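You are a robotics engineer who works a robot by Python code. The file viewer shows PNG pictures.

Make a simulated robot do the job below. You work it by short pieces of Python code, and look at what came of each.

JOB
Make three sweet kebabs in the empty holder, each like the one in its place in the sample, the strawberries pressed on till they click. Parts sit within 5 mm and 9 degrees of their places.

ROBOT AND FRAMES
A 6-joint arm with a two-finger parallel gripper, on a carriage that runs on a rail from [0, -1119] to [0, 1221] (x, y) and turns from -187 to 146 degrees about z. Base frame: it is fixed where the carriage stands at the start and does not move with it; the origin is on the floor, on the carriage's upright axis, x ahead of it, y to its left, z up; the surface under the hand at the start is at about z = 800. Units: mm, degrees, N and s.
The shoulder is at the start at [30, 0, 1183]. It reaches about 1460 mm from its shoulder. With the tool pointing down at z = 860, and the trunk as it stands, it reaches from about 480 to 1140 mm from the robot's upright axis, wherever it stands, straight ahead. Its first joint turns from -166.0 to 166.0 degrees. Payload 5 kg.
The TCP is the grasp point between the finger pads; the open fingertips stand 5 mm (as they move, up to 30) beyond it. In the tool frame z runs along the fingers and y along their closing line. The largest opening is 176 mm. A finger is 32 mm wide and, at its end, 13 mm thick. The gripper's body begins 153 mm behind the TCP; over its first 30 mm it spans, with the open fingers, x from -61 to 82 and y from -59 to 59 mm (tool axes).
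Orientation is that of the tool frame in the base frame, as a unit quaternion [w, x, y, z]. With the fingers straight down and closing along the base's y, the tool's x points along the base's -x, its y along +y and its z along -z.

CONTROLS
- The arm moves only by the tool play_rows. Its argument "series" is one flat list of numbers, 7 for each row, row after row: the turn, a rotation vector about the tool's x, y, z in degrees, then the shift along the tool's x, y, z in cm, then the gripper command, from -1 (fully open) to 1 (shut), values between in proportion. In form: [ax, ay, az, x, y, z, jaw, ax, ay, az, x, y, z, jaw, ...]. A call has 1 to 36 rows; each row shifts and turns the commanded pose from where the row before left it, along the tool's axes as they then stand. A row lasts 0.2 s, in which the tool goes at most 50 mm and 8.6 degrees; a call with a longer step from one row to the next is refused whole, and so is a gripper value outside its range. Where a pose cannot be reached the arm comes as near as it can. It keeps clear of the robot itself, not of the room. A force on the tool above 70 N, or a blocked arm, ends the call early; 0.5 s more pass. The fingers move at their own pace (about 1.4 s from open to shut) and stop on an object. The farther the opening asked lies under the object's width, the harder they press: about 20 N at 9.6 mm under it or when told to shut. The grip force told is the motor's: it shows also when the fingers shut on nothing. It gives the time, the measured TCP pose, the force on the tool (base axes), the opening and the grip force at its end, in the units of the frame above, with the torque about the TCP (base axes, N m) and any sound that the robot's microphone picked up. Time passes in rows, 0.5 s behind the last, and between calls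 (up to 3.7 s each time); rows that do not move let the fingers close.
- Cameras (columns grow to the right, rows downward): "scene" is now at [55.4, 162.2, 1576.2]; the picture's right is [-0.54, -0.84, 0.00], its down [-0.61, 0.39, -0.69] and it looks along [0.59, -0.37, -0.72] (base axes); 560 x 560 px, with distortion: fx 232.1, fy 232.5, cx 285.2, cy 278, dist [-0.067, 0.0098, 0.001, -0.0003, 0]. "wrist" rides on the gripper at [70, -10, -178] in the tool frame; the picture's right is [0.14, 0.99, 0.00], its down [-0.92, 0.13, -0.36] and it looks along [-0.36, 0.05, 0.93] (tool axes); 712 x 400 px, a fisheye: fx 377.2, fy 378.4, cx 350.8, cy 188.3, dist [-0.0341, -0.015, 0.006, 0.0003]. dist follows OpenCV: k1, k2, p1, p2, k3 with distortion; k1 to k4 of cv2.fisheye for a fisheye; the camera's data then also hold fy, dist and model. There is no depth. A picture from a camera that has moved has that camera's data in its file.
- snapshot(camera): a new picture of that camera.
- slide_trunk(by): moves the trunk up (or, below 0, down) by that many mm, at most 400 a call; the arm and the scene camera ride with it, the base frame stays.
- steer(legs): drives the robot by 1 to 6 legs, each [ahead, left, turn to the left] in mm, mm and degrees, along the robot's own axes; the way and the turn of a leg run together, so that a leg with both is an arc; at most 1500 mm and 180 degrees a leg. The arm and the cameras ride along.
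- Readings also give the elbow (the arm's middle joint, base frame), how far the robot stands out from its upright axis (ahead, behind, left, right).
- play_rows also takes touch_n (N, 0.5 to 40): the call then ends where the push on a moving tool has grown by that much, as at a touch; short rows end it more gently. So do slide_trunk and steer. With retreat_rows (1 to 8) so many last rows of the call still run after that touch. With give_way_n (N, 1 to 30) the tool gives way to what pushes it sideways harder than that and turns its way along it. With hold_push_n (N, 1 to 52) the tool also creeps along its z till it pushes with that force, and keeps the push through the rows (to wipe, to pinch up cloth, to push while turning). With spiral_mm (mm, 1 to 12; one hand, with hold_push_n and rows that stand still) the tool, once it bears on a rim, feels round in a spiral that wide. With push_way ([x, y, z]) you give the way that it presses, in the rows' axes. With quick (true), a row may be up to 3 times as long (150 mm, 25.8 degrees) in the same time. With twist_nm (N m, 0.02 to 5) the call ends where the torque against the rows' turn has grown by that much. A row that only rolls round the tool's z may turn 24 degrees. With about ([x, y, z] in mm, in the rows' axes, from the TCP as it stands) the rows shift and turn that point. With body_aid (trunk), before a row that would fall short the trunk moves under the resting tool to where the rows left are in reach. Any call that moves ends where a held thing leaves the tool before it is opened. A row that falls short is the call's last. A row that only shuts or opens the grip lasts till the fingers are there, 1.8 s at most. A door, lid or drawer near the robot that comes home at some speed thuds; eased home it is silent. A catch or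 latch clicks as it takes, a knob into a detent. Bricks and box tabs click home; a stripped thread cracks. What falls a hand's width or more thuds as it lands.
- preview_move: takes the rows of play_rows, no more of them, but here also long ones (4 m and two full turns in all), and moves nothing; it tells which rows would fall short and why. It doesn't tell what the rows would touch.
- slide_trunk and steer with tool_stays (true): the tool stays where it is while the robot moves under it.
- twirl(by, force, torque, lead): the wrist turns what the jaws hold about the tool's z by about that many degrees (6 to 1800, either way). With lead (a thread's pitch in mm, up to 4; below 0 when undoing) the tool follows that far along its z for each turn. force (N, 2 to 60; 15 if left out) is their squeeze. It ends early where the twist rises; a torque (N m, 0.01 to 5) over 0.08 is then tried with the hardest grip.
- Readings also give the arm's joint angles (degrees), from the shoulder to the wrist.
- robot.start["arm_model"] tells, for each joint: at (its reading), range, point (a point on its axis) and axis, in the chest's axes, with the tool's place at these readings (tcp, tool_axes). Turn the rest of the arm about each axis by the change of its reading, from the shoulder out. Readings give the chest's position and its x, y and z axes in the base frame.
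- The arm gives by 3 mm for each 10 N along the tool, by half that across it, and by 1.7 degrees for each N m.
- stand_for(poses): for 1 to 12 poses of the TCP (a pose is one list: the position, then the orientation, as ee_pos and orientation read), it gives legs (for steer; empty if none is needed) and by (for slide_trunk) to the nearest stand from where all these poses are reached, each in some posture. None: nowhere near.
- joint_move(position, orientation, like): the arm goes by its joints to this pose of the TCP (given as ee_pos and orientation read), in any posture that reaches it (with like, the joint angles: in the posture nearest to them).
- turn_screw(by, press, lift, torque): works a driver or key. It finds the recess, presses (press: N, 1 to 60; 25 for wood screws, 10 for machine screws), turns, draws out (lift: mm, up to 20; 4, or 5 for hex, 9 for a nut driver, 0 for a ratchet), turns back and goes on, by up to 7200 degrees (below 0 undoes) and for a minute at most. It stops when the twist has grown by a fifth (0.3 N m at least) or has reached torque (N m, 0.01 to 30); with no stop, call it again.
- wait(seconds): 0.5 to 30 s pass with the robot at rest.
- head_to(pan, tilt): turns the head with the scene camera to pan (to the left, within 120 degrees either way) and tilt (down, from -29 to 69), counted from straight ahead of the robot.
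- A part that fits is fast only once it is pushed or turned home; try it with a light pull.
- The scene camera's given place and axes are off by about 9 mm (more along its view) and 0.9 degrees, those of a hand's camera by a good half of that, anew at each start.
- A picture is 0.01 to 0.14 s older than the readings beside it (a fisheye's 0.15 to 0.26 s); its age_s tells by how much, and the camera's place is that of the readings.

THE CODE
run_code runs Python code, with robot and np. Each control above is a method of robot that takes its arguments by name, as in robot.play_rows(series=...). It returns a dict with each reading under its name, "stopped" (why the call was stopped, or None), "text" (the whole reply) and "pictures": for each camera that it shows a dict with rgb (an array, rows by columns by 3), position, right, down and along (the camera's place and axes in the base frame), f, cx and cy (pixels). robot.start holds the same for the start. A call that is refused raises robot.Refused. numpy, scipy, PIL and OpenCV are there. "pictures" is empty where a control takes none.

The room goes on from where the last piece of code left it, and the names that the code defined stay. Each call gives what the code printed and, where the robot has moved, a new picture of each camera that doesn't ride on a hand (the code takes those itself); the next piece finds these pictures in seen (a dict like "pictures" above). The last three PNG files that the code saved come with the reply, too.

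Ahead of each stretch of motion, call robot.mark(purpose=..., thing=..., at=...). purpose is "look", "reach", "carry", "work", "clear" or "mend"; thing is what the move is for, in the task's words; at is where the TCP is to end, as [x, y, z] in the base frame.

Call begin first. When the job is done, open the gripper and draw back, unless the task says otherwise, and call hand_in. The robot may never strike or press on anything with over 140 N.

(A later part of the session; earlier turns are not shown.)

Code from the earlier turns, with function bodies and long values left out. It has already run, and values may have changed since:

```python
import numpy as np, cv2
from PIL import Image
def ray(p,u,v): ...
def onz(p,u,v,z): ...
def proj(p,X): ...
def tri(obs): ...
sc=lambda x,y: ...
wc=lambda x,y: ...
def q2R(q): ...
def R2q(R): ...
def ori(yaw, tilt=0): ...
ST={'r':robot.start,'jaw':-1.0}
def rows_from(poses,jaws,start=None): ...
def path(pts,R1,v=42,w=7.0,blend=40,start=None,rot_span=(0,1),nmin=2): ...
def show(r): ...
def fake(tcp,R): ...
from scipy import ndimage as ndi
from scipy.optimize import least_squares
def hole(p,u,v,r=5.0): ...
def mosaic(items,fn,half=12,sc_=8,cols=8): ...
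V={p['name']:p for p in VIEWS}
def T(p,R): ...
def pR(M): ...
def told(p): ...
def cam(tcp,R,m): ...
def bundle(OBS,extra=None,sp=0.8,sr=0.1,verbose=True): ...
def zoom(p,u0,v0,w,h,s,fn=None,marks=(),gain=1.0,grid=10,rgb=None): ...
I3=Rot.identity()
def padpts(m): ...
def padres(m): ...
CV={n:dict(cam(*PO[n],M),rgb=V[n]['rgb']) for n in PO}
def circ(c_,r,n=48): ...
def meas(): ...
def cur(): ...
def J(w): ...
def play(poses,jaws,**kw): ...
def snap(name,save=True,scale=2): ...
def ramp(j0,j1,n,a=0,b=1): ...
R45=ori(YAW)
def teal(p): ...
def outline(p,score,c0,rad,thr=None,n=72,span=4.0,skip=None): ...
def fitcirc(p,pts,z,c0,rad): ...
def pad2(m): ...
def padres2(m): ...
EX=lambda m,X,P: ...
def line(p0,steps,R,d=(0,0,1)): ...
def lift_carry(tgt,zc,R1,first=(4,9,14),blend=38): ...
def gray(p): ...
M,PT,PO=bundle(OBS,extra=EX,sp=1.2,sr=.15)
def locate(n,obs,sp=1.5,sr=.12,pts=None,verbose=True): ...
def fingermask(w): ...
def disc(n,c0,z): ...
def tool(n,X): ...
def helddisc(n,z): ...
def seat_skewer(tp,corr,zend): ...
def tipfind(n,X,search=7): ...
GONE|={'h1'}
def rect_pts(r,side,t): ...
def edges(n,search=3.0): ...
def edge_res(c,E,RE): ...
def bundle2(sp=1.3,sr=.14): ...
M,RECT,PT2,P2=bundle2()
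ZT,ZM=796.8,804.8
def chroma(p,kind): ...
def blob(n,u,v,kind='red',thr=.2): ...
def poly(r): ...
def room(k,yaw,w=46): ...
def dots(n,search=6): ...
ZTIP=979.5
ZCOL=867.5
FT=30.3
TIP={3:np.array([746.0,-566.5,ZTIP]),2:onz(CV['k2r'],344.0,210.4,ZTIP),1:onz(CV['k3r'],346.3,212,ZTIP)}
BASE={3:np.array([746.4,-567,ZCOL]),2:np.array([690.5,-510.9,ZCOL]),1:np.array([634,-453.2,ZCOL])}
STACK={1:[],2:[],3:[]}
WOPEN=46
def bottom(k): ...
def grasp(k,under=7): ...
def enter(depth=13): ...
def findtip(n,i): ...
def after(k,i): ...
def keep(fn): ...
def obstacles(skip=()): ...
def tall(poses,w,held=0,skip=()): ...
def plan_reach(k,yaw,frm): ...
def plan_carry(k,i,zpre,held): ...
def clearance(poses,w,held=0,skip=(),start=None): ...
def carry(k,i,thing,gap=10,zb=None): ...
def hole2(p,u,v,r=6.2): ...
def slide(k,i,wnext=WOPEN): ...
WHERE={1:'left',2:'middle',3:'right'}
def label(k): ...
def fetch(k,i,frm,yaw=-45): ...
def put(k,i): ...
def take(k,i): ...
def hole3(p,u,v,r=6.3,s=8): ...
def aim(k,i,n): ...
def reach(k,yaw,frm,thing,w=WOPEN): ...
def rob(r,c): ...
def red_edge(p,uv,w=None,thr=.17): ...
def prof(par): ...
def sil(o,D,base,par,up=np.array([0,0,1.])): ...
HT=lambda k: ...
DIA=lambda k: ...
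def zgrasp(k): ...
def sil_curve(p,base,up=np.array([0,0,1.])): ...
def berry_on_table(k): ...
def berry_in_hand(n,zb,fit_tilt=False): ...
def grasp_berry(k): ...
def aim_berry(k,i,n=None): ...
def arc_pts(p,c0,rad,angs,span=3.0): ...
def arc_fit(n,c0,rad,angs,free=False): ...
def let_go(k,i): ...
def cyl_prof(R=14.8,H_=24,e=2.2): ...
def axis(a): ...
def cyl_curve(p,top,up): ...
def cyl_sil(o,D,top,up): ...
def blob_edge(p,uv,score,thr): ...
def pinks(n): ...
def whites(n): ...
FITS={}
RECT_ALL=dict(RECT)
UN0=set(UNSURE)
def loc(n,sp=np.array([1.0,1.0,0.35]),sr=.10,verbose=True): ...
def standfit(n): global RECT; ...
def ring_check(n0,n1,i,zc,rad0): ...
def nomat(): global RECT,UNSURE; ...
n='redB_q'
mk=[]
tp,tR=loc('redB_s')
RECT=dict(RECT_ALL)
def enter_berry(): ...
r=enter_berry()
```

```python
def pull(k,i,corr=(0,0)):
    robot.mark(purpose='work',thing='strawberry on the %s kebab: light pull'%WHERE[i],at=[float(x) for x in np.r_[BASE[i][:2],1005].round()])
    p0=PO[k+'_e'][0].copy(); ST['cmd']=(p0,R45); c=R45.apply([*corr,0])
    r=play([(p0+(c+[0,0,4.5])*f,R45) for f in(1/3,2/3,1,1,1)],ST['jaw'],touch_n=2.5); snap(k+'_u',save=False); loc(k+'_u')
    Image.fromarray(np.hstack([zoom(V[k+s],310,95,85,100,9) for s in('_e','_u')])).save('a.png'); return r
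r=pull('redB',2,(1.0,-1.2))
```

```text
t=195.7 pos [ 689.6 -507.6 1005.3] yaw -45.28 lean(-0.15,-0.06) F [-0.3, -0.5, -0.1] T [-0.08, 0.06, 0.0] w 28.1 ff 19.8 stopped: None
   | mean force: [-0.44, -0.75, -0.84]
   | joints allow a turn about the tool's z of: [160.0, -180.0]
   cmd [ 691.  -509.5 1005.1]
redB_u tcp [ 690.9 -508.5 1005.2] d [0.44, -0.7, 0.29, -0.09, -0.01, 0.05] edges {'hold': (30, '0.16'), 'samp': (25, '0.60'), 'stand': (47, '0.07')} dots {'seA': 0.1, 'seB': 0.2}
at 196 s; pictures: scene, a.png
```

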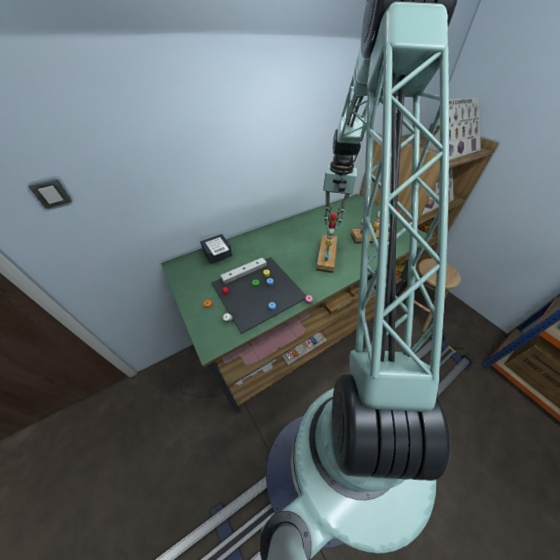

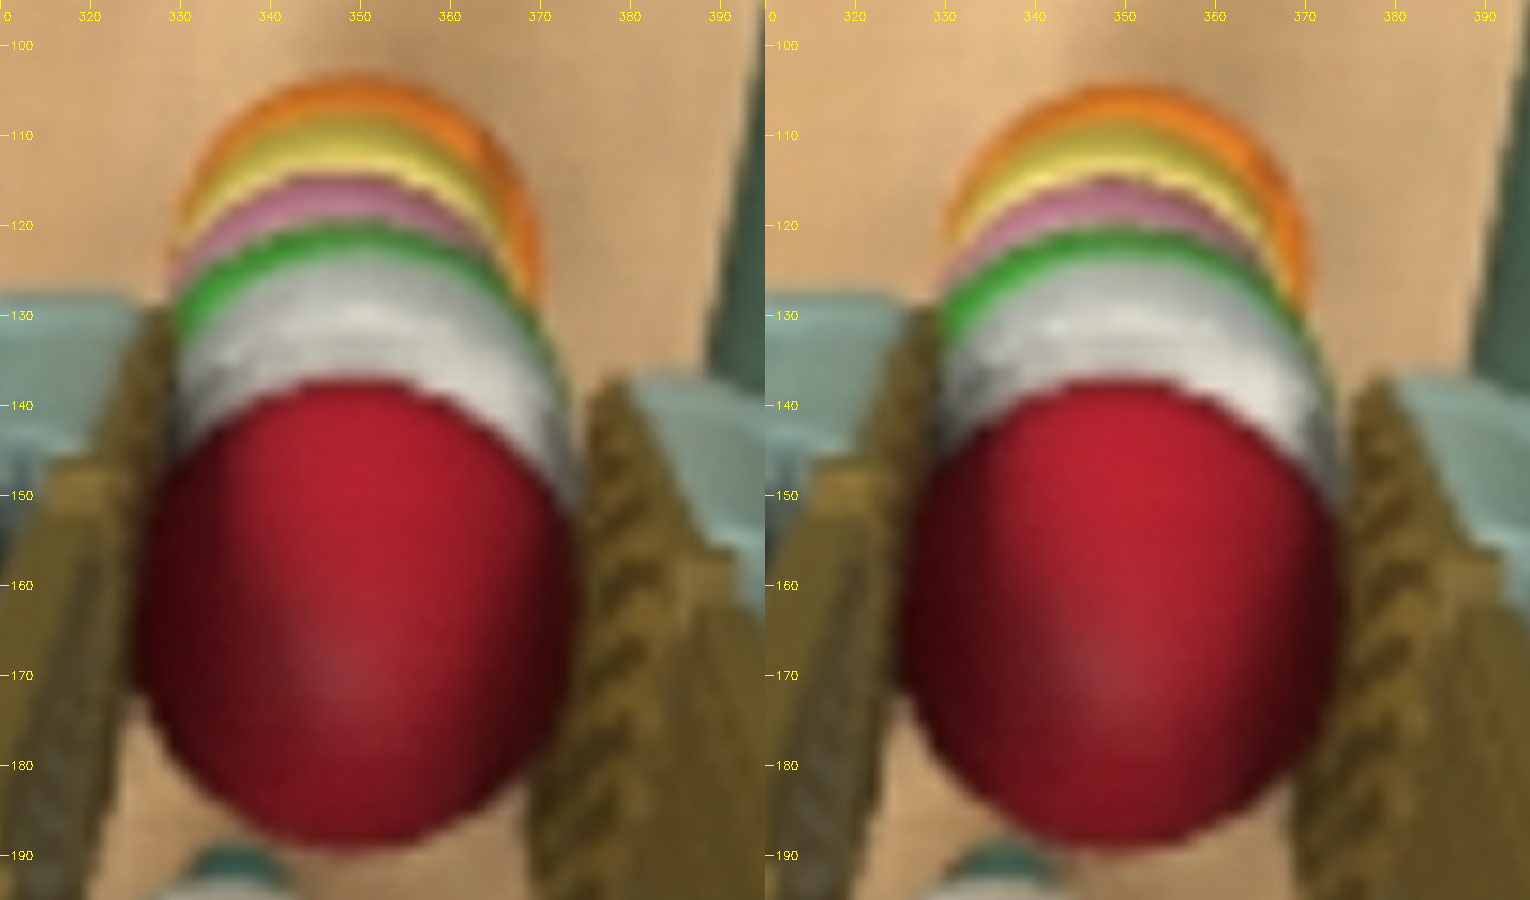

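```python
let_go('redB',2)
for n in('redB_r','redB_u'):
    print(n,onz(CV[n],*tipfind(n,TIP[1],search=3),ZTIP),TIP[1])
n='redB_g'; pts=blob_edge(CV[n],(16,115),pinks(n),14); uv=hole(V[n],4.5,118,r=2.5); D=np.array([ray(CV[n],*q)[1] for q in pts]); top0,up0=FITS['pinkB']
f=lambda x:np.r_[cyl_sil(CV[n]['position'],D,x[:3],axis(x[3:]))*.5,(x[:3]-top0-[3,.5,-1])/[3,3,1],(x[3:]-up0[:2]/up0[2])/.08]
s=least_squares(f,np.r_[top0,up0[:2]/up0[2]],loss='soft_l1'); top,up=s.x[:3],axis(s.x[3:]); print(top,np.round(up,3).tolist(),np.degrees(np.arccos(up[2])),np.degrees(np.arctan2(up[1],up[0])))
zoom(V[n],0,85,60,65,10,'a.png',marks=[cyl_curve(CV[n],top,up),proj(CV[n],top)]); NEW=(top,up)
def ori_up(up):
    return ori(np.degrees(np.arctan2(-up[1],-up[0])),np.degrees(np.arccos(up[2])))
def plan_tilted(k,top,up,frm,back=32):
    p0,R0=cur(); R1=ori_up(up); t=top+up*(FT-16+back); d=t[:2]-p0[:2]; L=np.linalg.norm(d); d/=L
    zc=1056 if len(STACK[frm])<6 else 1080; best=None
    for s_ in(100,140,180,220):
        a=line(p0,[7],R0); a=a+path([[*p0[:2],zc],[*(p0[:2]+d*min(s_,L*.8)),zc],t+up*75,t],R1,blend=[34,60,45],start=a[-1],rot_span=(.3,.85),v=44)
        c=clearance(a,50,skip=(k,frm))
        if best is None or c[0]>best[0][0]+.5: best=(c,a)
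        if c[0]>=15: break
    return best[1]+[best[1][-1]],best[0]
a,c=plan_tilted('pinkB',top,up,2); print(len(a),c,a[-1][0]); print(robot.preview_move(series=rows_from(a+[(a[-1][0]-up*33,a[-1][1])],[J(50)]*(len(a)+1)))['text'])
```

```text
t=196.8 pos [ 690.9 -507.5 1002.5] yaw -45.28 lean(-0.30,-0.12) F [-0.1, 0.9, 0.3] T [0.01, 0.02, 0.0] w 45.5 ff 0.0 stopped: None
   | mean force: [-0.15, 0.08, -0.38]
   | joints allow a turn about the tool's z of: [160.0, -180.0]
   cmd [ 691.  -509.5 1000.6]
redB_r tcp [ 691.3 -508.6 1001.5] d [0.03, -0.59, -0.14, -0.07, 0.01, 0.03] edges {'hold': (38, '0.15'), 'samp': (21, '0.14'), 'stand': (45, '0.04')} dots {'seA': 0.1, 'seB': 0.2}
redB_r [ 633.3 -453.1  979.5] [ 634.1 -453.   979.5]
redB_u [ 633.6 -453.5  979.5] [ 634.1 -453.   979.5]
[ 504.7 -248.6  824.8] [-0.803, -0.109, 0.586] 54.13191312376212 -172.2549087878183
24 (20.5, 'rod2') [ 467.5 -253.7  852. ]
would fall short: row 15, 16, 17, 18, 19, 20 (row 15: joint 3 at its end (1 is at the shoulder); short by 15.0 mm and 3.0 degrees; the last pose is in reach with the trunk moved by 150.0 mm; with body_aid the robot looks for a place from which the rows are in reach)
at 197 s; pictures: scene, r.png, a.png
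```

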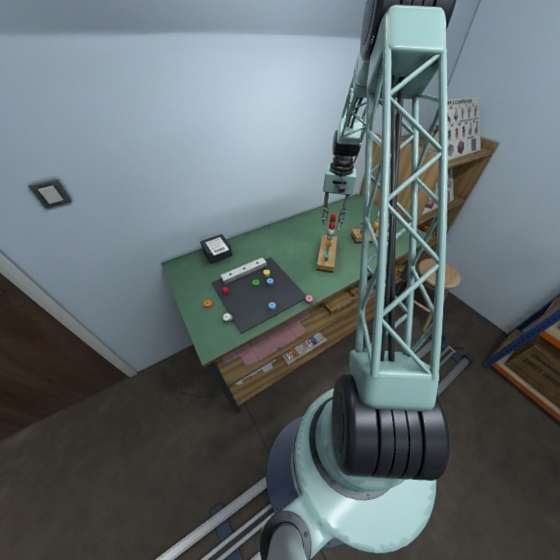

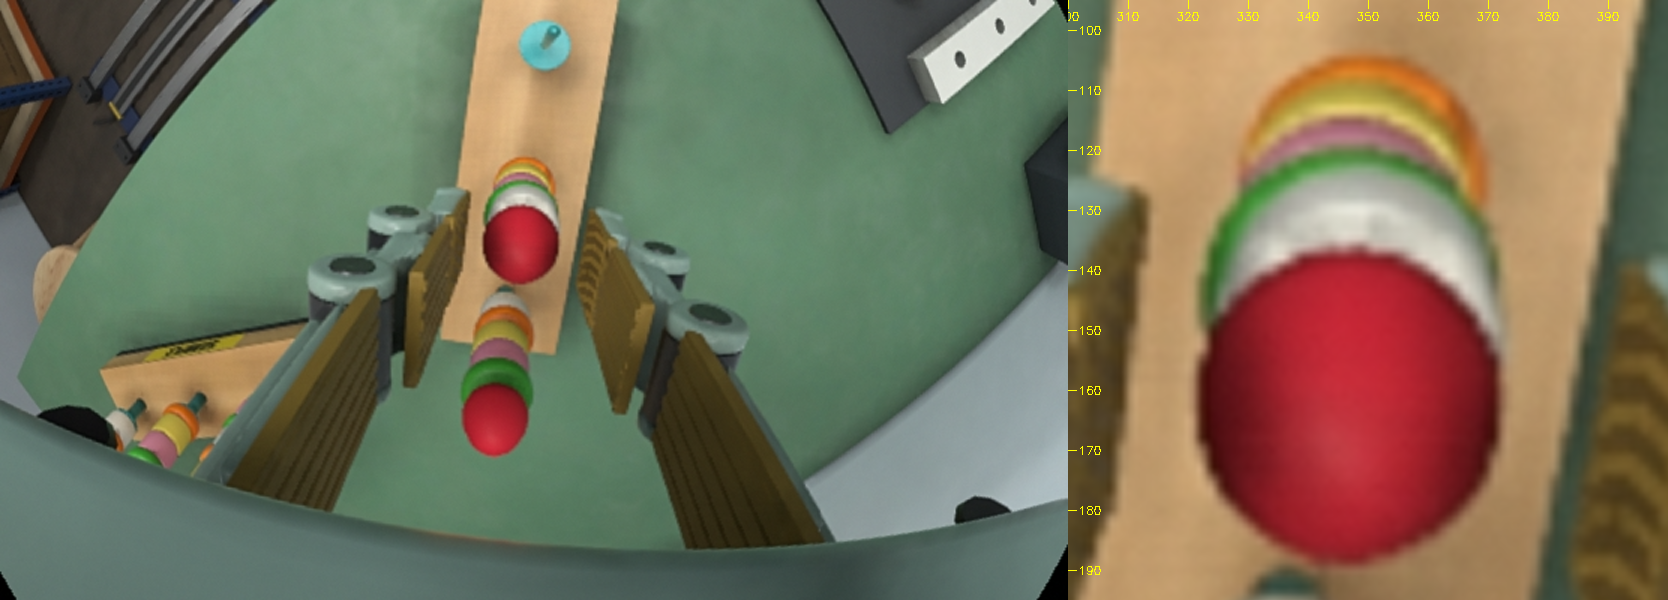

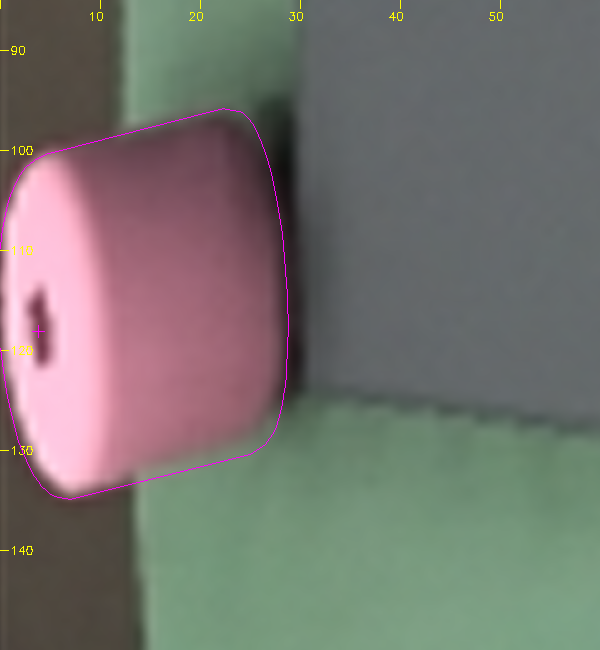

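```python
TIP[1]=np.array([633.6,-453.2,ZTIP])
f=lambda x:np.r_[cyl_sil(CV[n]['position'],D,x[:3],axis(x[3:]))*np.abs(D@axis(x[3:]))*.7,(proj(CV[n],x[:3])[0]-uv)*3,(x[:3]-top0-[3,.5,-1])/[3,3,.7],(x[3:]-up0[:2]/up0[2])/.06]
s=least_squares(f,np.r_[top0,up0[:2]/up0[2]],bounds=([400,-300,800,-.5,-.3],[600,-200,840,0,.3])); top,up=s.x[:3],axis(s.x[3:]); print(top,np.round(up,3).tolist(),np.degrees(np.arccos(up[2])),np.degrees(np.arctan2(up[1],up[0])))
zoom(V[n],0,85,60,65,10,'a.png',marks=[cyl_curve(CV[n],top,up),proj(CV[n],top)]); NEW=(top,up)
a,c=plan_tilted('pinkB',top,up,2); print(len(a),c,a[-1][0]); print(robot.preview_move(series=rows_from(a+[(a[-1][0]-up*33,a[-1][1])],[J(50)]*(len(a)+1)))['text'])
```

```text
[ 504.2 -248.4  824.7] [-0.296, 0.052, 0.954] 17.514836941172454 170.06136423657094
16 (20.5, 'rod2') [ 490.5 -246.   868.9]
would fall short: row 12, 13, 15, 17 (row 12: joint 3 at its end (1 is at the shoulder); short by 9.0 mm and 1.0 degrees; the last pose is in reach with the trunk moved by 50.0 mm; with body_aid the robot looks for a place from which the rows are in reach)
at 197 s; pictures: scene, a.png
```

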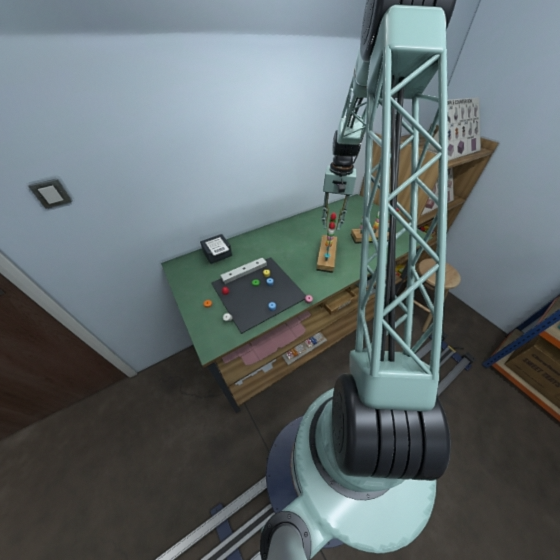

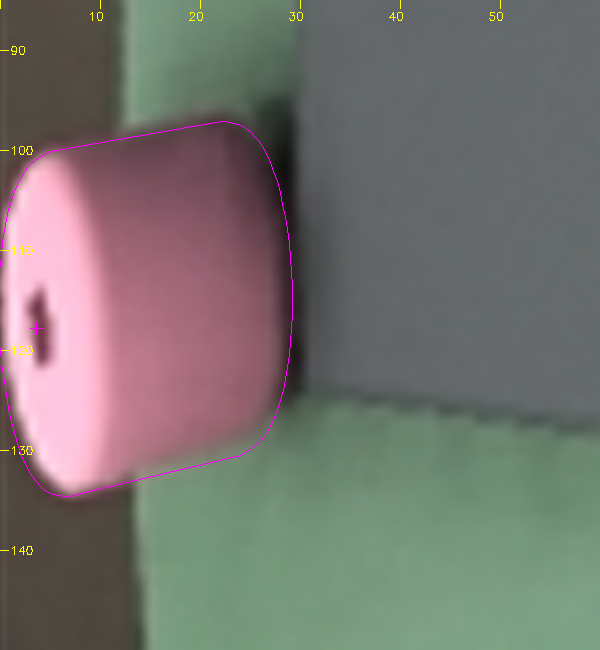

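```python
def plan_tilted(k,t,R1,frm,via):
    p0,R0=cur(); d=t[:2]-p0[:2]; L=np.linalg.norm(d); d/=L
    zc=1056 if len(STACK[frm])<6 else 1080; best=None
    for s_ in(100,140,180,220):
        a=line(p0,[7],R0); a=a+path([[*p0[:2],zc],[*(p0[:2]+d*min(s_,L*.8)),zc],t+via,t],R1,blend=[34,60,45],start=a[-1],rot_span=(.3,.9),v=44)
        c=clearance(a,50,skip=(k,frm))
        if best is None or c[0]>best[0][0]+.5: best=(c,a)
        if c[0]>=15: break
    return best[1]+[best[1][-1]],best[0]
top,up=NEW
for tl in(15,14,13,12):
    R1=ori(-10,tl); mid=top-up*10; g=mid-R1.apply([0,0,FT-7]); t=g+[0,0,26]
    a,c=plan_tilted('pinkB',t,R1,2,np.array([0,0,75.])); print(tl,g,c,robot.preview_move(series=rows_from(a+[(g,R1)],[J(50)]*(len(a)+1)))['text'][:90])
def sil_edges(p,top,up,sel,span=4):
    cv=cyl_curve(p,top,up)[:-1]; c=cv.mean(0); f_=p['rgb'].astype(float); out=[]
    ang=np.arctan2(*(cv-c).T[::-1]); o=np.argsort(ang); rad=np.linalg.norm(cv-c,axis=1)[o]; ang=ang[o]
    for t in np.radians(sel):
        t=(t+np.pi)%(2*np.pi)-np.pi; r0=np.interp(t,ang,rad,period=2*np.pi); rr=np.arange(r0-span,r0+span,.2); q=c+np.outer(rr,[np.cos(t),np.sin(t)])
        col=np.stack([ndi.map_coordinates(f_[...,k],[q[:,1],q[:,0]],order=1) for k in range(3)],-1)
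        g=np.linalg.norm(ndi.gaussian_filter1d(col,3,axis=0,order=1),axis=1); out.append(q[g[2:-2].argmax()+2])
    return np.array(out)
def held_pose(n,zt,tx0=0.):
    """top centre and axis (tool frame) of a held soft sweet"""
    c=dict(cam([0,0,0],I3,M),rgb=V[n]['rgb']); uv=hole3(V[n],*proj(c,[0,0,zt])[0],s=10); h=onz(c,*uv,zt); U=lambda a:np.array([np.sin(a),0,-np.cos(a)]); a=np.radians(tx0)
    for it in range(3):
        pts=sil_edges(c,h,U(a),np.r_[-115:-59:4],span=4.5 if it==0 else 3); D=np.array([ray(c,*q)[1] for q in pts])
        s=least_squares(lambda x:cyl_sil(c['position'],D,h,U(x[0])),[a],loss='cauchy',f_scale=.25); a=s.x[0]
    return h,U(a),np.degrees(a),pts,c
for n,zt in(('pinkA_c',11.5),('pinkA_p',11.5),('pinkC_c',11.8),('pinkC_p',11.8),('whiteA_c',12),('whiteA_p',12),('whiteB_c',6.8),('whiteB_p',6.8),('yellowB_c',12.3),('yellowB_p',12.3)):
    print(n,held_pose(n,zt)[0],'%.1f'%held_pose(n,zt)[2])
```

```text
15 [ 501.2 -247.9  837.7] (20.5, 'rod2') would fall short: row 13, 15 (row 13: joint 3, 6 at its end (1 is at the shoulder); short 
14 [ 501.6 -247.9  837.8] (20.5, 'rod2') would fall short: row 14, 17 (row 14: joint 6 at its end (1 is at the shoulder); short by 
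13 [ 502.  -248.   837.9] (20.5, 'rod2') would fall short: row 12, 13 (row 12: the arm can't take that pose from this posture; shor
12 [ 502.4 -248.1  838. ] (20.5, 'rod2') would fall short: row 12, 15 (row 12: the arm can't take that pose from this posture; shor
pinkA_c [ 1.1  0.2 11.5] 0.4
pinkA_p [ 1.2  0.  11.5] -0.4
pinkC_c [-0.3  0.  11.8] 0.2
pinkC_p [-0.3  0.  11.8] -0.9
whiteA_c [ 0.1  0.1 12. ] 0.6
whiteA_p [ 0.  -0.1 12. ] 0.7
whiteB_c [-0.5  0.2  6.8] 0.6
whiteB_p [-0.6  0.1  6.8] 0.6
yellowB_c [ 0.1 -0.  12.3] 1.1
yellowB_p [-0.  -0.1 12.3] -0.3
at 197 s; pictures: scene
```

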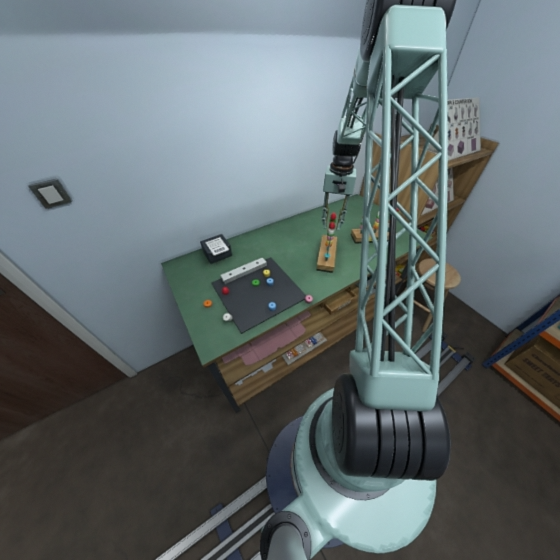

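```python
ZG_MAT=ZM+3.8+FT
_zg=zgrasp
def zgrasp(k):
    if k in LEAN: return ZG_MAT
    if k in('greenA','redA'): return ZG_MAT
    return _zg(k)
LEAN={'pinkB':NEW,'whiteC':FITS['whiteC']}
LEAN['whiteC']=(LEAN['whiteC'][0]-[0,0,.8],LEAN['whiteC'][1])
def lean_xy(k):
    top,up=LEAN[k]; return (top-up*(top[2]-816)/up[2])[:2]
def reach(k,yaw,frm,thing,w=WOPEN):
    a=plan_reach(k,yaw,frm); a=a+[a[-1]]; c=clearance(a,w,skip=(k,frm)); print('rows',len(a),'clear',c); assert c[0]>4
    robot.mark(purpose='reach',thing=thing,at=[float(x) for x in np.r_[PT[k][:2],zgrasp(k)].round()])
    play(a,J(w)); ST['yaw']=yaw; n=k+'_g'; snap(n,save=False); tp,tR=loc(n); ST['cmd']=(tp.copy(),ori(yaw)); mk=[]
    if k in LEAN:
        top,up=LEAN[k]; uv=hole3(V[n],*proj(CV[n],top)[0],r=5.9,s=14); X=onz(CV[n],*uv,top[2]); print('top at',X,'was',top); LEAN[k]=(X,up); ST['obj']=np.r_[lean_xy(k),top[2]]
        print('tool',tool(n,ST['obj'])); mk=[cyl_curve(CV[n],X,up),proj(CV[n],circ(X,3.3))]
    elif k[:3]!='red':
        u,v=proj(CV[n],PT[k])[0]; uv=hole3(V[n],u,v,r=5.8,s=12); X=onz(CV[n],*uv,PT[k][2]); print('sweet at',X,'map',PT[k],'tool',tool(n,X)); ST['obj']=X
        mk=[proj(CV[n],circ(X,3.3)),proj(CV[n],circ(X,DIA(k)/2))]
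    full=cv2.resize(V[n]['rgb'],(1068,600),interpolation=cv2.INTER_CUBIC); z=zoom(V[n],300,105,100,100,6,marks=mk)
    Image.fromarray(np.hstack([full,z])).save('v.png')
PT['pinkB']=np.r_[lean_xy('pinkB'),LEAN['pinkB'][0][2]]
a=plan_reach('pinkB',-10,2); print(robot.preview_move(series=rows_from(a+[(a[-1][0]-[0,0,13],a[-1][1])],[J(46)]*(len(a)+1)))['text'])
```

```text
every row is in reach
at 197 s; pictures: scene
```

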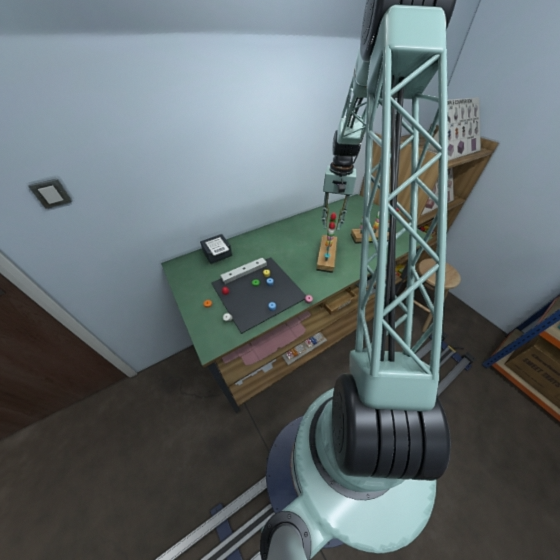

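```python
reach('pinkB',-10,2,'pink sweet for the left kebab'); keep('g.png'); print(ST['r']['joint angles'])
```

```text
rows 16 clear (18.5, 'rod2')
t=200.7 pos [ 505.5 -250.1  852.7] yaw -9.98 lean(-0.10,0.12) F [0.4, 0.8, 1.0] T [-0.03, -0.03, -0.02] w 45.5 ff 0.1 stopped: None
   | joints allow a turn about the tool's z of: [190.0, -160.0]
   cmd [ 506.9 -248.9  851.9]
pinkB_g tcp [ 505.5 -249.5  852.9] d [0.12, 0.52, -0.06, 0.02, 0.01, 0.01] edges {'hold': (2, '0.44')} dots {}
top at [ 500.1 -249.4  824.7] was [ 504.2 -248.4  824.7]
tool [ 2.5 -0.8 28.1]
[27.7, 40.2, 0.0, 135.0, 0.1, 4.9, -17.9]
at 201 s; pictures: scene, g.png
```

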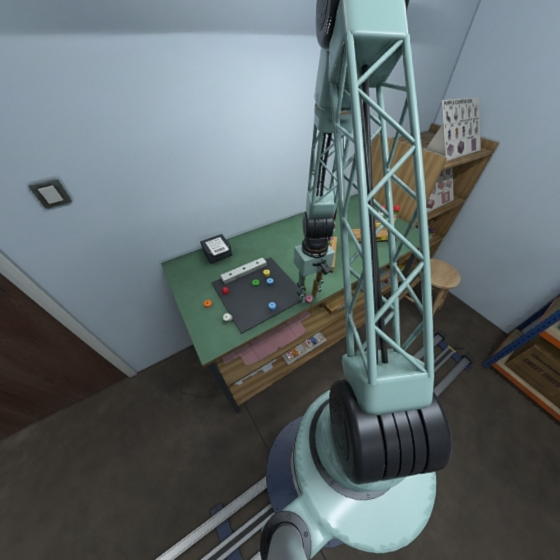

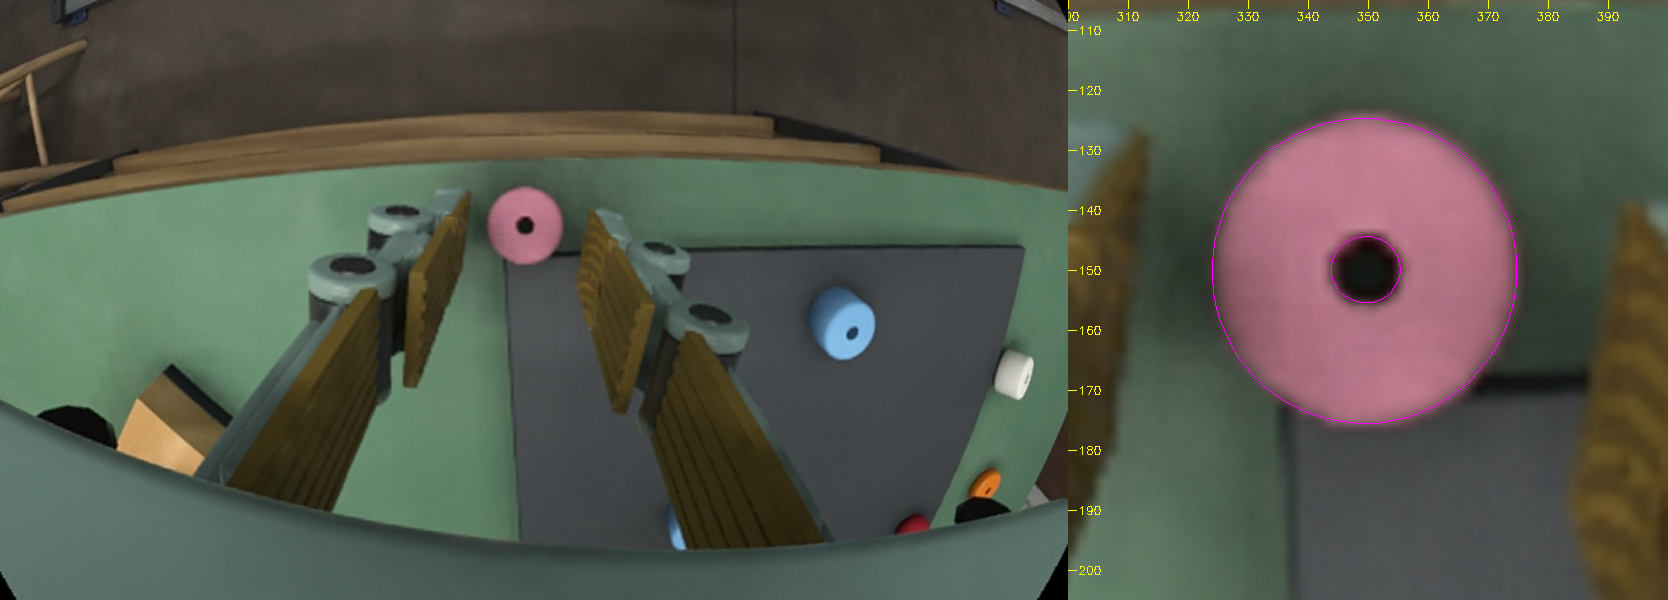

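```python
def grasp(k,under=7):
    p0,R0=cur(); X=ST['obj']; g=np.r_[X[:2],zgrasp(k)]
    a=[(np.r_[p0[:2]+(g-p0)[:2]*u,p0[2]+(g-p0)[2]*v],R0) for u,v in [(.8,.5),(1,.87),(1,1)]]+[(g,R0)]
    r=play(a,[ST['jaw']]*3+[J(DIA(k)-under)]); ST['held']=k; GONE.add(k); snap(k+'_c',save=False)
    ST['ztop']=.5*(g[2]+told(V[k+'_c'])[0][2])-(LEAN[k][0][2] if k in LEAN else PT[k][2])
    return r
r=grasp('pinkB',under=8.5); print(ST['ztop'])
zoom(V['pinkB_c'],300,105,100,100,8,'c.png',gain=1.5)
```

```text
t=202.2 pos [ 502.3 -250.3  836.6] yaw -9.98 lean(-0.10,0.12) F [-0.4, -0.1, -0.4] T [-0.03, -0.02, -0.02] w 26.1 ff 8.4 stopped: None
   | joints allow a turn about the tool's z of: [200.0, -170.0]
   cmd [ 502.8 -249.8  838.9]
13.369057253777328
at 202 s; pictures: scene, c.png
```

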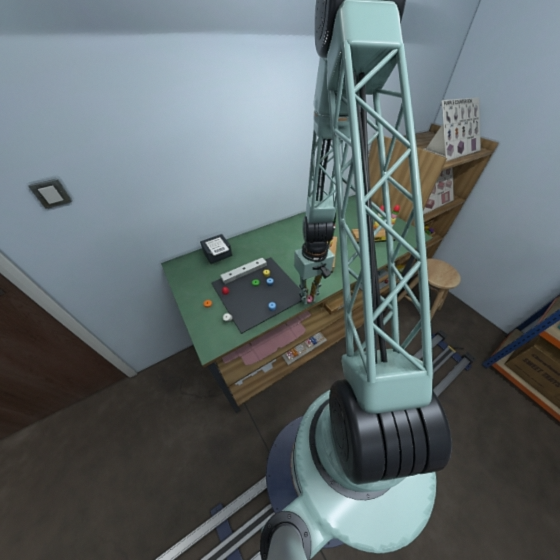

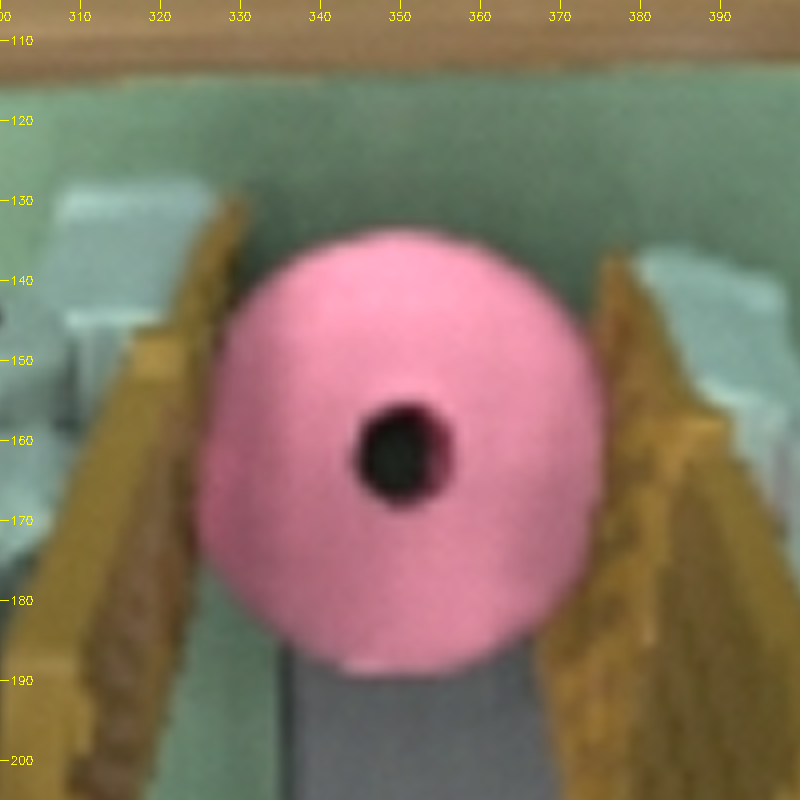

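```python
Uax=lambda a:np.array([np.sin(np.radians(a)),0,-np.cos(np.radians(a))])
def carry_lean(k,i,ang,gap=10):
    c=dict(cam([0,0,0],I3,M),rgb=V[k+'_c']['rgb']); uv=hole3(V[k+'_c'],*proj(c,[3,0,ST['ztop']])[0],s=10); h=onz(c,*uv,ST['ztop']); b=h-24*Uax(ang); ST['uc']=uv
    R1=ori(-45,-ang); t=TIP[i]+[0,0,gap]-R1.apply(b); ST['b'],ST['Rt'],ST['h']=b,R1,h; print('top',h,'bottom',b,'tcp',t)
    p0,R0=cur(); d=t[:2]-p0[:2]; L=np.linalg.norm(d); d/=L; zc=t[2]+22
    a=line(p0,[5,12],R0); a=a+path([[*p0[:2],p0[2]+85],[*(t[:2]-d*min(100,L*.5)),zc],[*t[:2],zc],t],R1,blend=[45,60,24],start=a[-1],rot_span=(.15,.8),v=42); a=a+[a[-1]]
    print('clear',clearance(a[3:],30,held=0,skip=(k,),start=a[2])); pv=robot.preview_move(series=rows_from(a,[ST['jaw']]*len(a)))['text']; assert 'every row' in pv,pv
    seat=ZCOL+sum(HT(x) for x in STACK[i])
    robot.mark(purpose='carry',thing='%s onto the %s skewer'%(label(k),WHERE[i]),at=[float(x) for x in (np.r_[BASE[i][:2],seat]-R1.apply(b)).round()])
    play(a,ST['jaw']); n=k+'_p'; snap(n,save=False); tp,tR=loc(n); ST['cmd']=(tp.copy(),R1); aim_lean(k,i,n)
def aim_lean(k,i,n):
    tp,tR=PO[n]; B=tp+tR.apply(ST['b']); ST['dw']=TIP[i]-B; c=dict(cam([0,0,0],I3,M),rgb=V[n]['rgb'])
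    uv=hole3(V[n],*ST['uc'],s=5); print('hole px',np.round(uv,1),'at grip',np.round(ST['uc'],1),'tip minus hole (base axes)',ST['dw'])
    u=(ST['h']-ST['b'])/24; e1=np.cross(u,[0,1,0]); t=np.linspace(0,6.29,40); ring=lambda P:P+3.4*(np.outer(np.cos(t),e1)+np.outer(np.sin(t),[0,1,0]))
    full=cv2.resize(V[n]['rgb'],(1068,600),interpolation=cv2.INTER_CUBIC)
    z=zoom(V[n],uv[0]-15,uv[1]-15,30,30,20,marks=[proj(c,ring(ST['b'])),proj(CV[n],TIP[i])],gain=1.4)
    Image.fromarray(np.hstack([full,z])).save('p.png')
carry_lean('pinkB',1,17.0)
```

```text
top [ 2.8  0.2 13.4] bottom [-4.2  0.2 36.3] tcp [ 638.1 -458.  1025.5]
clear (20.8, 'rod1')
t=205.3 pos [ 638.7 -457.6 1025.7] yaw -45.11 lean(-11.72,11.99) F [0.9, 0.4, 0.6] T [-0.02, 0.0, 0.0] w 26.1 ff 8.6 stopped: None
   | joints allow a turn about the tool's z of: [160.0, -170.0]
   cmd [ 638.1 -458.  1025.5]
pinkB_p tcp [ 637.6 -457.1 1024.8] d [-1.09, 0.2, -0.17, -0.05, 0.09, 0.41] edges {'hold': (34, '0.23'), 'stand': (84, '0.12')} dots {'greenA': 0.1, 'yellowA': 0.1, 'blue2': 0.3, 'seA': 0.1, 'seB': 0.1}
hole px [351.1 161.9] at grip [350.6 161.8] tip minus hole (base axes) [ 0.6 -0.9 -9.4]
at 205 s; pictures: scene, p.png
```

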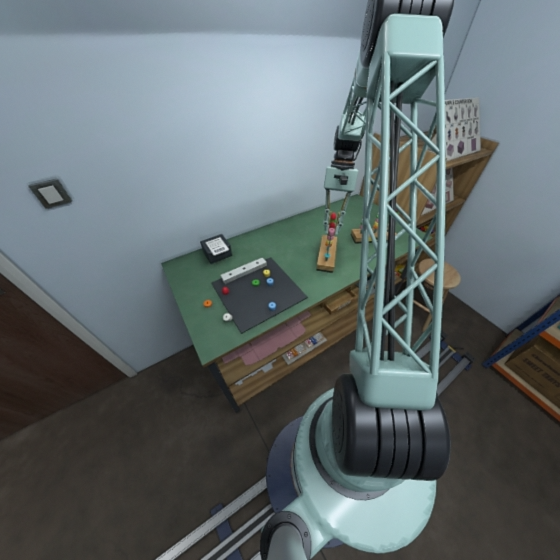

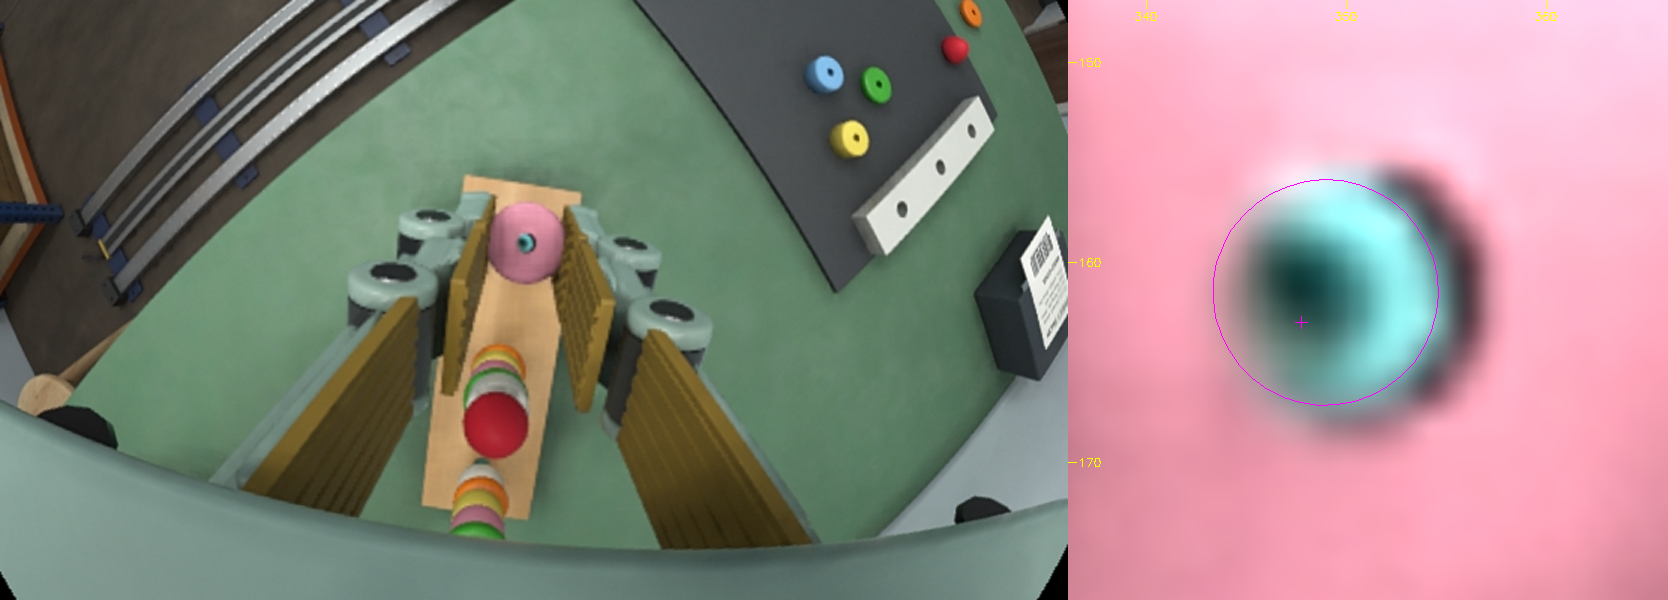

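```python
def put_lean(k,i,f=.6):
    p0,R1=cur(); G=-ST['dw'][2]; g=p0+np.r_[ST['dw'][:2]*f,0]
    a=[(p0+(g-p0)*.9-[0,0,(G-2)*.45],R1),(g-[0,0,G-2],R1)]+line(g-[0,0,G-2],[3,3,4,5],R1,d=(0,0,-1))
    r=play(a,ST['jaw'],touch_n=3.0); assert not r['stopped']
    seat=ZCOL+sum(HT(x) for x in STACK[i]); on=BASE[i]+(TIP[i]-BASE[i])*(seat+12-ZCOL)/(ZTIP-ZCOL); p1=cur()[0]
    t=np.r_[p1[:2]+(on-TIP[i])[:2],seat+2.0-R1.apply(ST['b'])[2]]
    a=path([t],R1,v=26); a=a+[a[-1]]; play(a+[a[-1]],[ST['jaw']]*len(a)+[J(WOPEN)]); STACK[i].append(k)
    n=k+'_r'; snap(n,save=False); tp,tR=loc(n); ST['cmd']=(tp.copy(),R1); uv=proj(CV[n],TIP[i])[0]
    Image.fromarray(np.hstack([cv2.resize(V[n]['rgb'],(1068,600),interpolation=cv2.INTER_CUBIC),zoom(V[n],uv[0]-30,uv[1]-30,60,60,10,marks=[uv])])).save('r.png')
put_lean('pinkB',1)
```

```text
t=206.9 pos [ 639.7 -457.8 1001.5] yaw -45.21 lean(-11.81,12.03) F [-1.0, 0.2, -0.5] T [0.0, 0.04, -0.02] w 26.1 ff 8.7 stopped: None
   | joints allow a turn about the tool's z of: [160.0, -170.0]
   cmd [ 637.9 -457.6 1002.5]
t=208.8 pos [ 637.8 -456.9  903.7] yaw -45.11 lean(-11.98,12.21) F [-0.1, 0.2, 0.2] T [-0.01, -0.02, -0.02] w 45.6 ff 0.0 stopped: None
   | mean force: [0.0, 0.22, -0.05]
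   | joints allow a turn about the tool's z of: [160.0, -170.0]
   cmd [ 638.3 -457.6  905.5]
pinkB_r tcp [ 639.7 -458.6  903.7] d [1.07, -0.95, 0.12, -0.0, -0.04, -0.12] edges {'hold': (29, '0.14'), 'stand': (59, '0.06')} dots {'greenA': 0.2, 'yellowA': 0.1, 'blue2': 0.2, 'seA': 0.0, 'seB': 0.2}
at 209 s; pictures: scene, r.png
```

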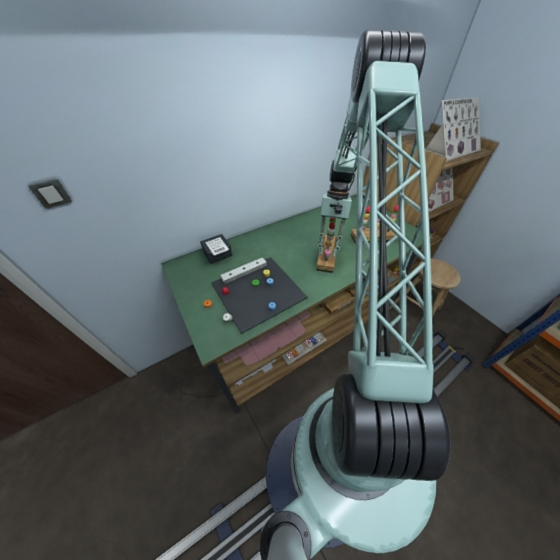

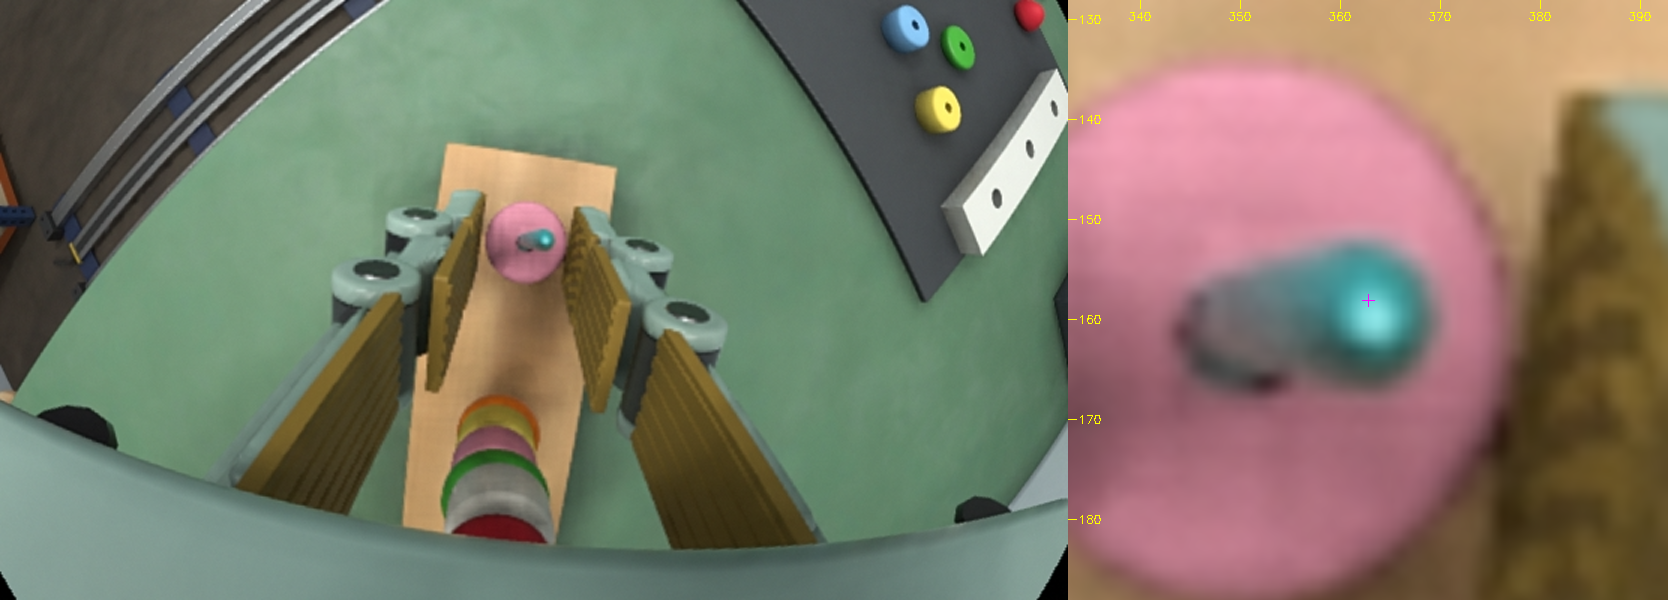

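```python
X=onz(CV['pinkB_r'],363.3,159.3,ZTIP); print(X,TIP[1]); TIP[1]=X
def carry(k,i,thing,gap=10,zb=None):
    zb=zb or ST['ztop']+HT(k); a=plan_carry(k,i,ZTIP+gap+zb,zb-FT); a=a+[a[-1]]
    c=clearance(a[3:],DIA(k),held=zb-FT,skip=(k,),start=a[2]); print('rows',len(a),'clear',c); assert c[0]>4
    seat=ZCOL+sum(HT(x) for x in STACK[i])
    robot.mark(purpose='carry',thing=thing,at=[float(x) for x in np.r_[BASE[i][:2],seat+zb].round()])
    r=play(a,ST['jaw']); n=k+'_p'; snap(n,save=False); tp,tR=loc(n); ST['cmd']=(tp.copy(),R45)
    if k[:3]!='red': aim(k,i,n)
print([(y,room('greenA',y)) for y in(-45,-60,-70,-80,-90,-100)])
```

```text
[ 634.  -453.3  979.5] [ 633.6 -453.2  979.5]
[(-45, (np.float64(7.519560718731242), 'blue2')), (-60, (np.float64(5.780041809068621), 'blue2')), (-70, (np.float64(8.915749126281252), 'blue2')), (-80, (np.float64(14.521049633251288), 'blue2')), (-90, (np.float64(21.23370518794985), 'blue2')), (-100, (np.float64(26.77391152280827), 'blue2'))]
at 209 s; pictures: none, as the robot has not moved
```

```python
fetch('greenA',1,1,yaw=-82); put('greenA',1)
```

```text
rows 18 clear (16.3, 'blue2')
t=212.8 pos [ 707.8 -105.8  851.7] yaw -81.72 lean(0.00,0.00) F [-0.2, 0.5, -0.1] T [0.04, 0.0, 0.01] w 45.6 ff 0.1 stopped: None
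   | joints allow a turn about the tool's z of: [100.0, -240.0]
   cmd [ 709.  -106.3  851.9]
greenA_g tcp [ 709.1 -104.4  852. ] d [0.72, 0.96, -0.1, 0.0, -0.0, 0.05] edges {'stand': (41, '0.07')} dots {'greenA': 0.3, 'yellowA': 0.1}
sweet at [ 708.9 -106.5  816.8] map [ 709.  -106.3  816.8] tool [-2.1 -0.5 35.1]
t=214.4 pos [ 707.9 -107.   837.8] yaw -81.72 lean(-0.01,0.16) F [0.6, -0.3, 0.3] T [-0.01, 0.01, 0.0] w 29.6 ff 6.7 stopped: None
   | joints allow a turn about the tool's z of: [100.0, -240.0]
   cmd [ 708.9 -106.5  838.9]
rows 16 clear (10.0, 'rod1')
t=217.9 pos [ 633.6 -455.2 1024.9] yaw -45.03 lean(-0.24,-0.27) F [-0.1, -0.6, 0.1] T [-0.02, 0.03, 0.03] w 29.6 ff 6.6 stopped: None
   | joints allow a turn about the tool's z of: [160.0, -180.0]
   cmd [ 634.  -453.3 1022.9]
greenA_p tcp [ 634.3 -455.8 1024.8] d [-0.27, -0.22, 0.65, 0.32, -0.14, -0.02] edges {'hold': (36, '0.23'), 'samp': (2, '0.03'), 'stand': (84, '0.09')} dots {'yellowA': 0.4, 'seA': 0.2, 'seB': 0.1}
hole in tool [ 0.4 -0.1 21.4] moved px 0.3 tip in tool [ 1.9  1.5 45.3] corr [1.5 1.6] gap 12.0
t=219.6 pos [ 633.2 -453.3 1000. ] yaw -45.03 lean(-0.19,-0.17) F [-0.7, 0.2, 0.3] T [0.01, 0.0, 0.05] w 29.6 ff 6.6 stopped: None
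   | joints allow a turn about the tool's z of: [160.0, -180.0]
   cmd [ 634.3 -453.5  999.9]
t=221.4 pos [ 633.3 -452.8  927.8] yaw -45.03 lean(-0.19,-0.17) F [0.7, -0.1, 0.1] T [-0.04, 0.02, -0.01] w 46.3 ff 0.0 stopped: None
   | mean force: [0.0, 0.14, -0.14]
   | joints allow a turn about the tool's z of: [160.0, -180.0]
   cmd [ 634.3 -453.4  926.9]
greenA_r tcp [ 634.5 -453.1  927.4] d [0.27, -0.67, -0.07, -0.04, 0.01, -0.1] edges {'hold': (43, '0.15'), 'stand': (44, '0.03')} dots {'yellowA': 0.1, 'seA': 0.1, 'seB': 0.2}
tip [ 634.4 -453.6  979.5] was [ 634.  -453.3  979.5]
at 221 s; pictures: scene, g.png, p.png, r.png
```

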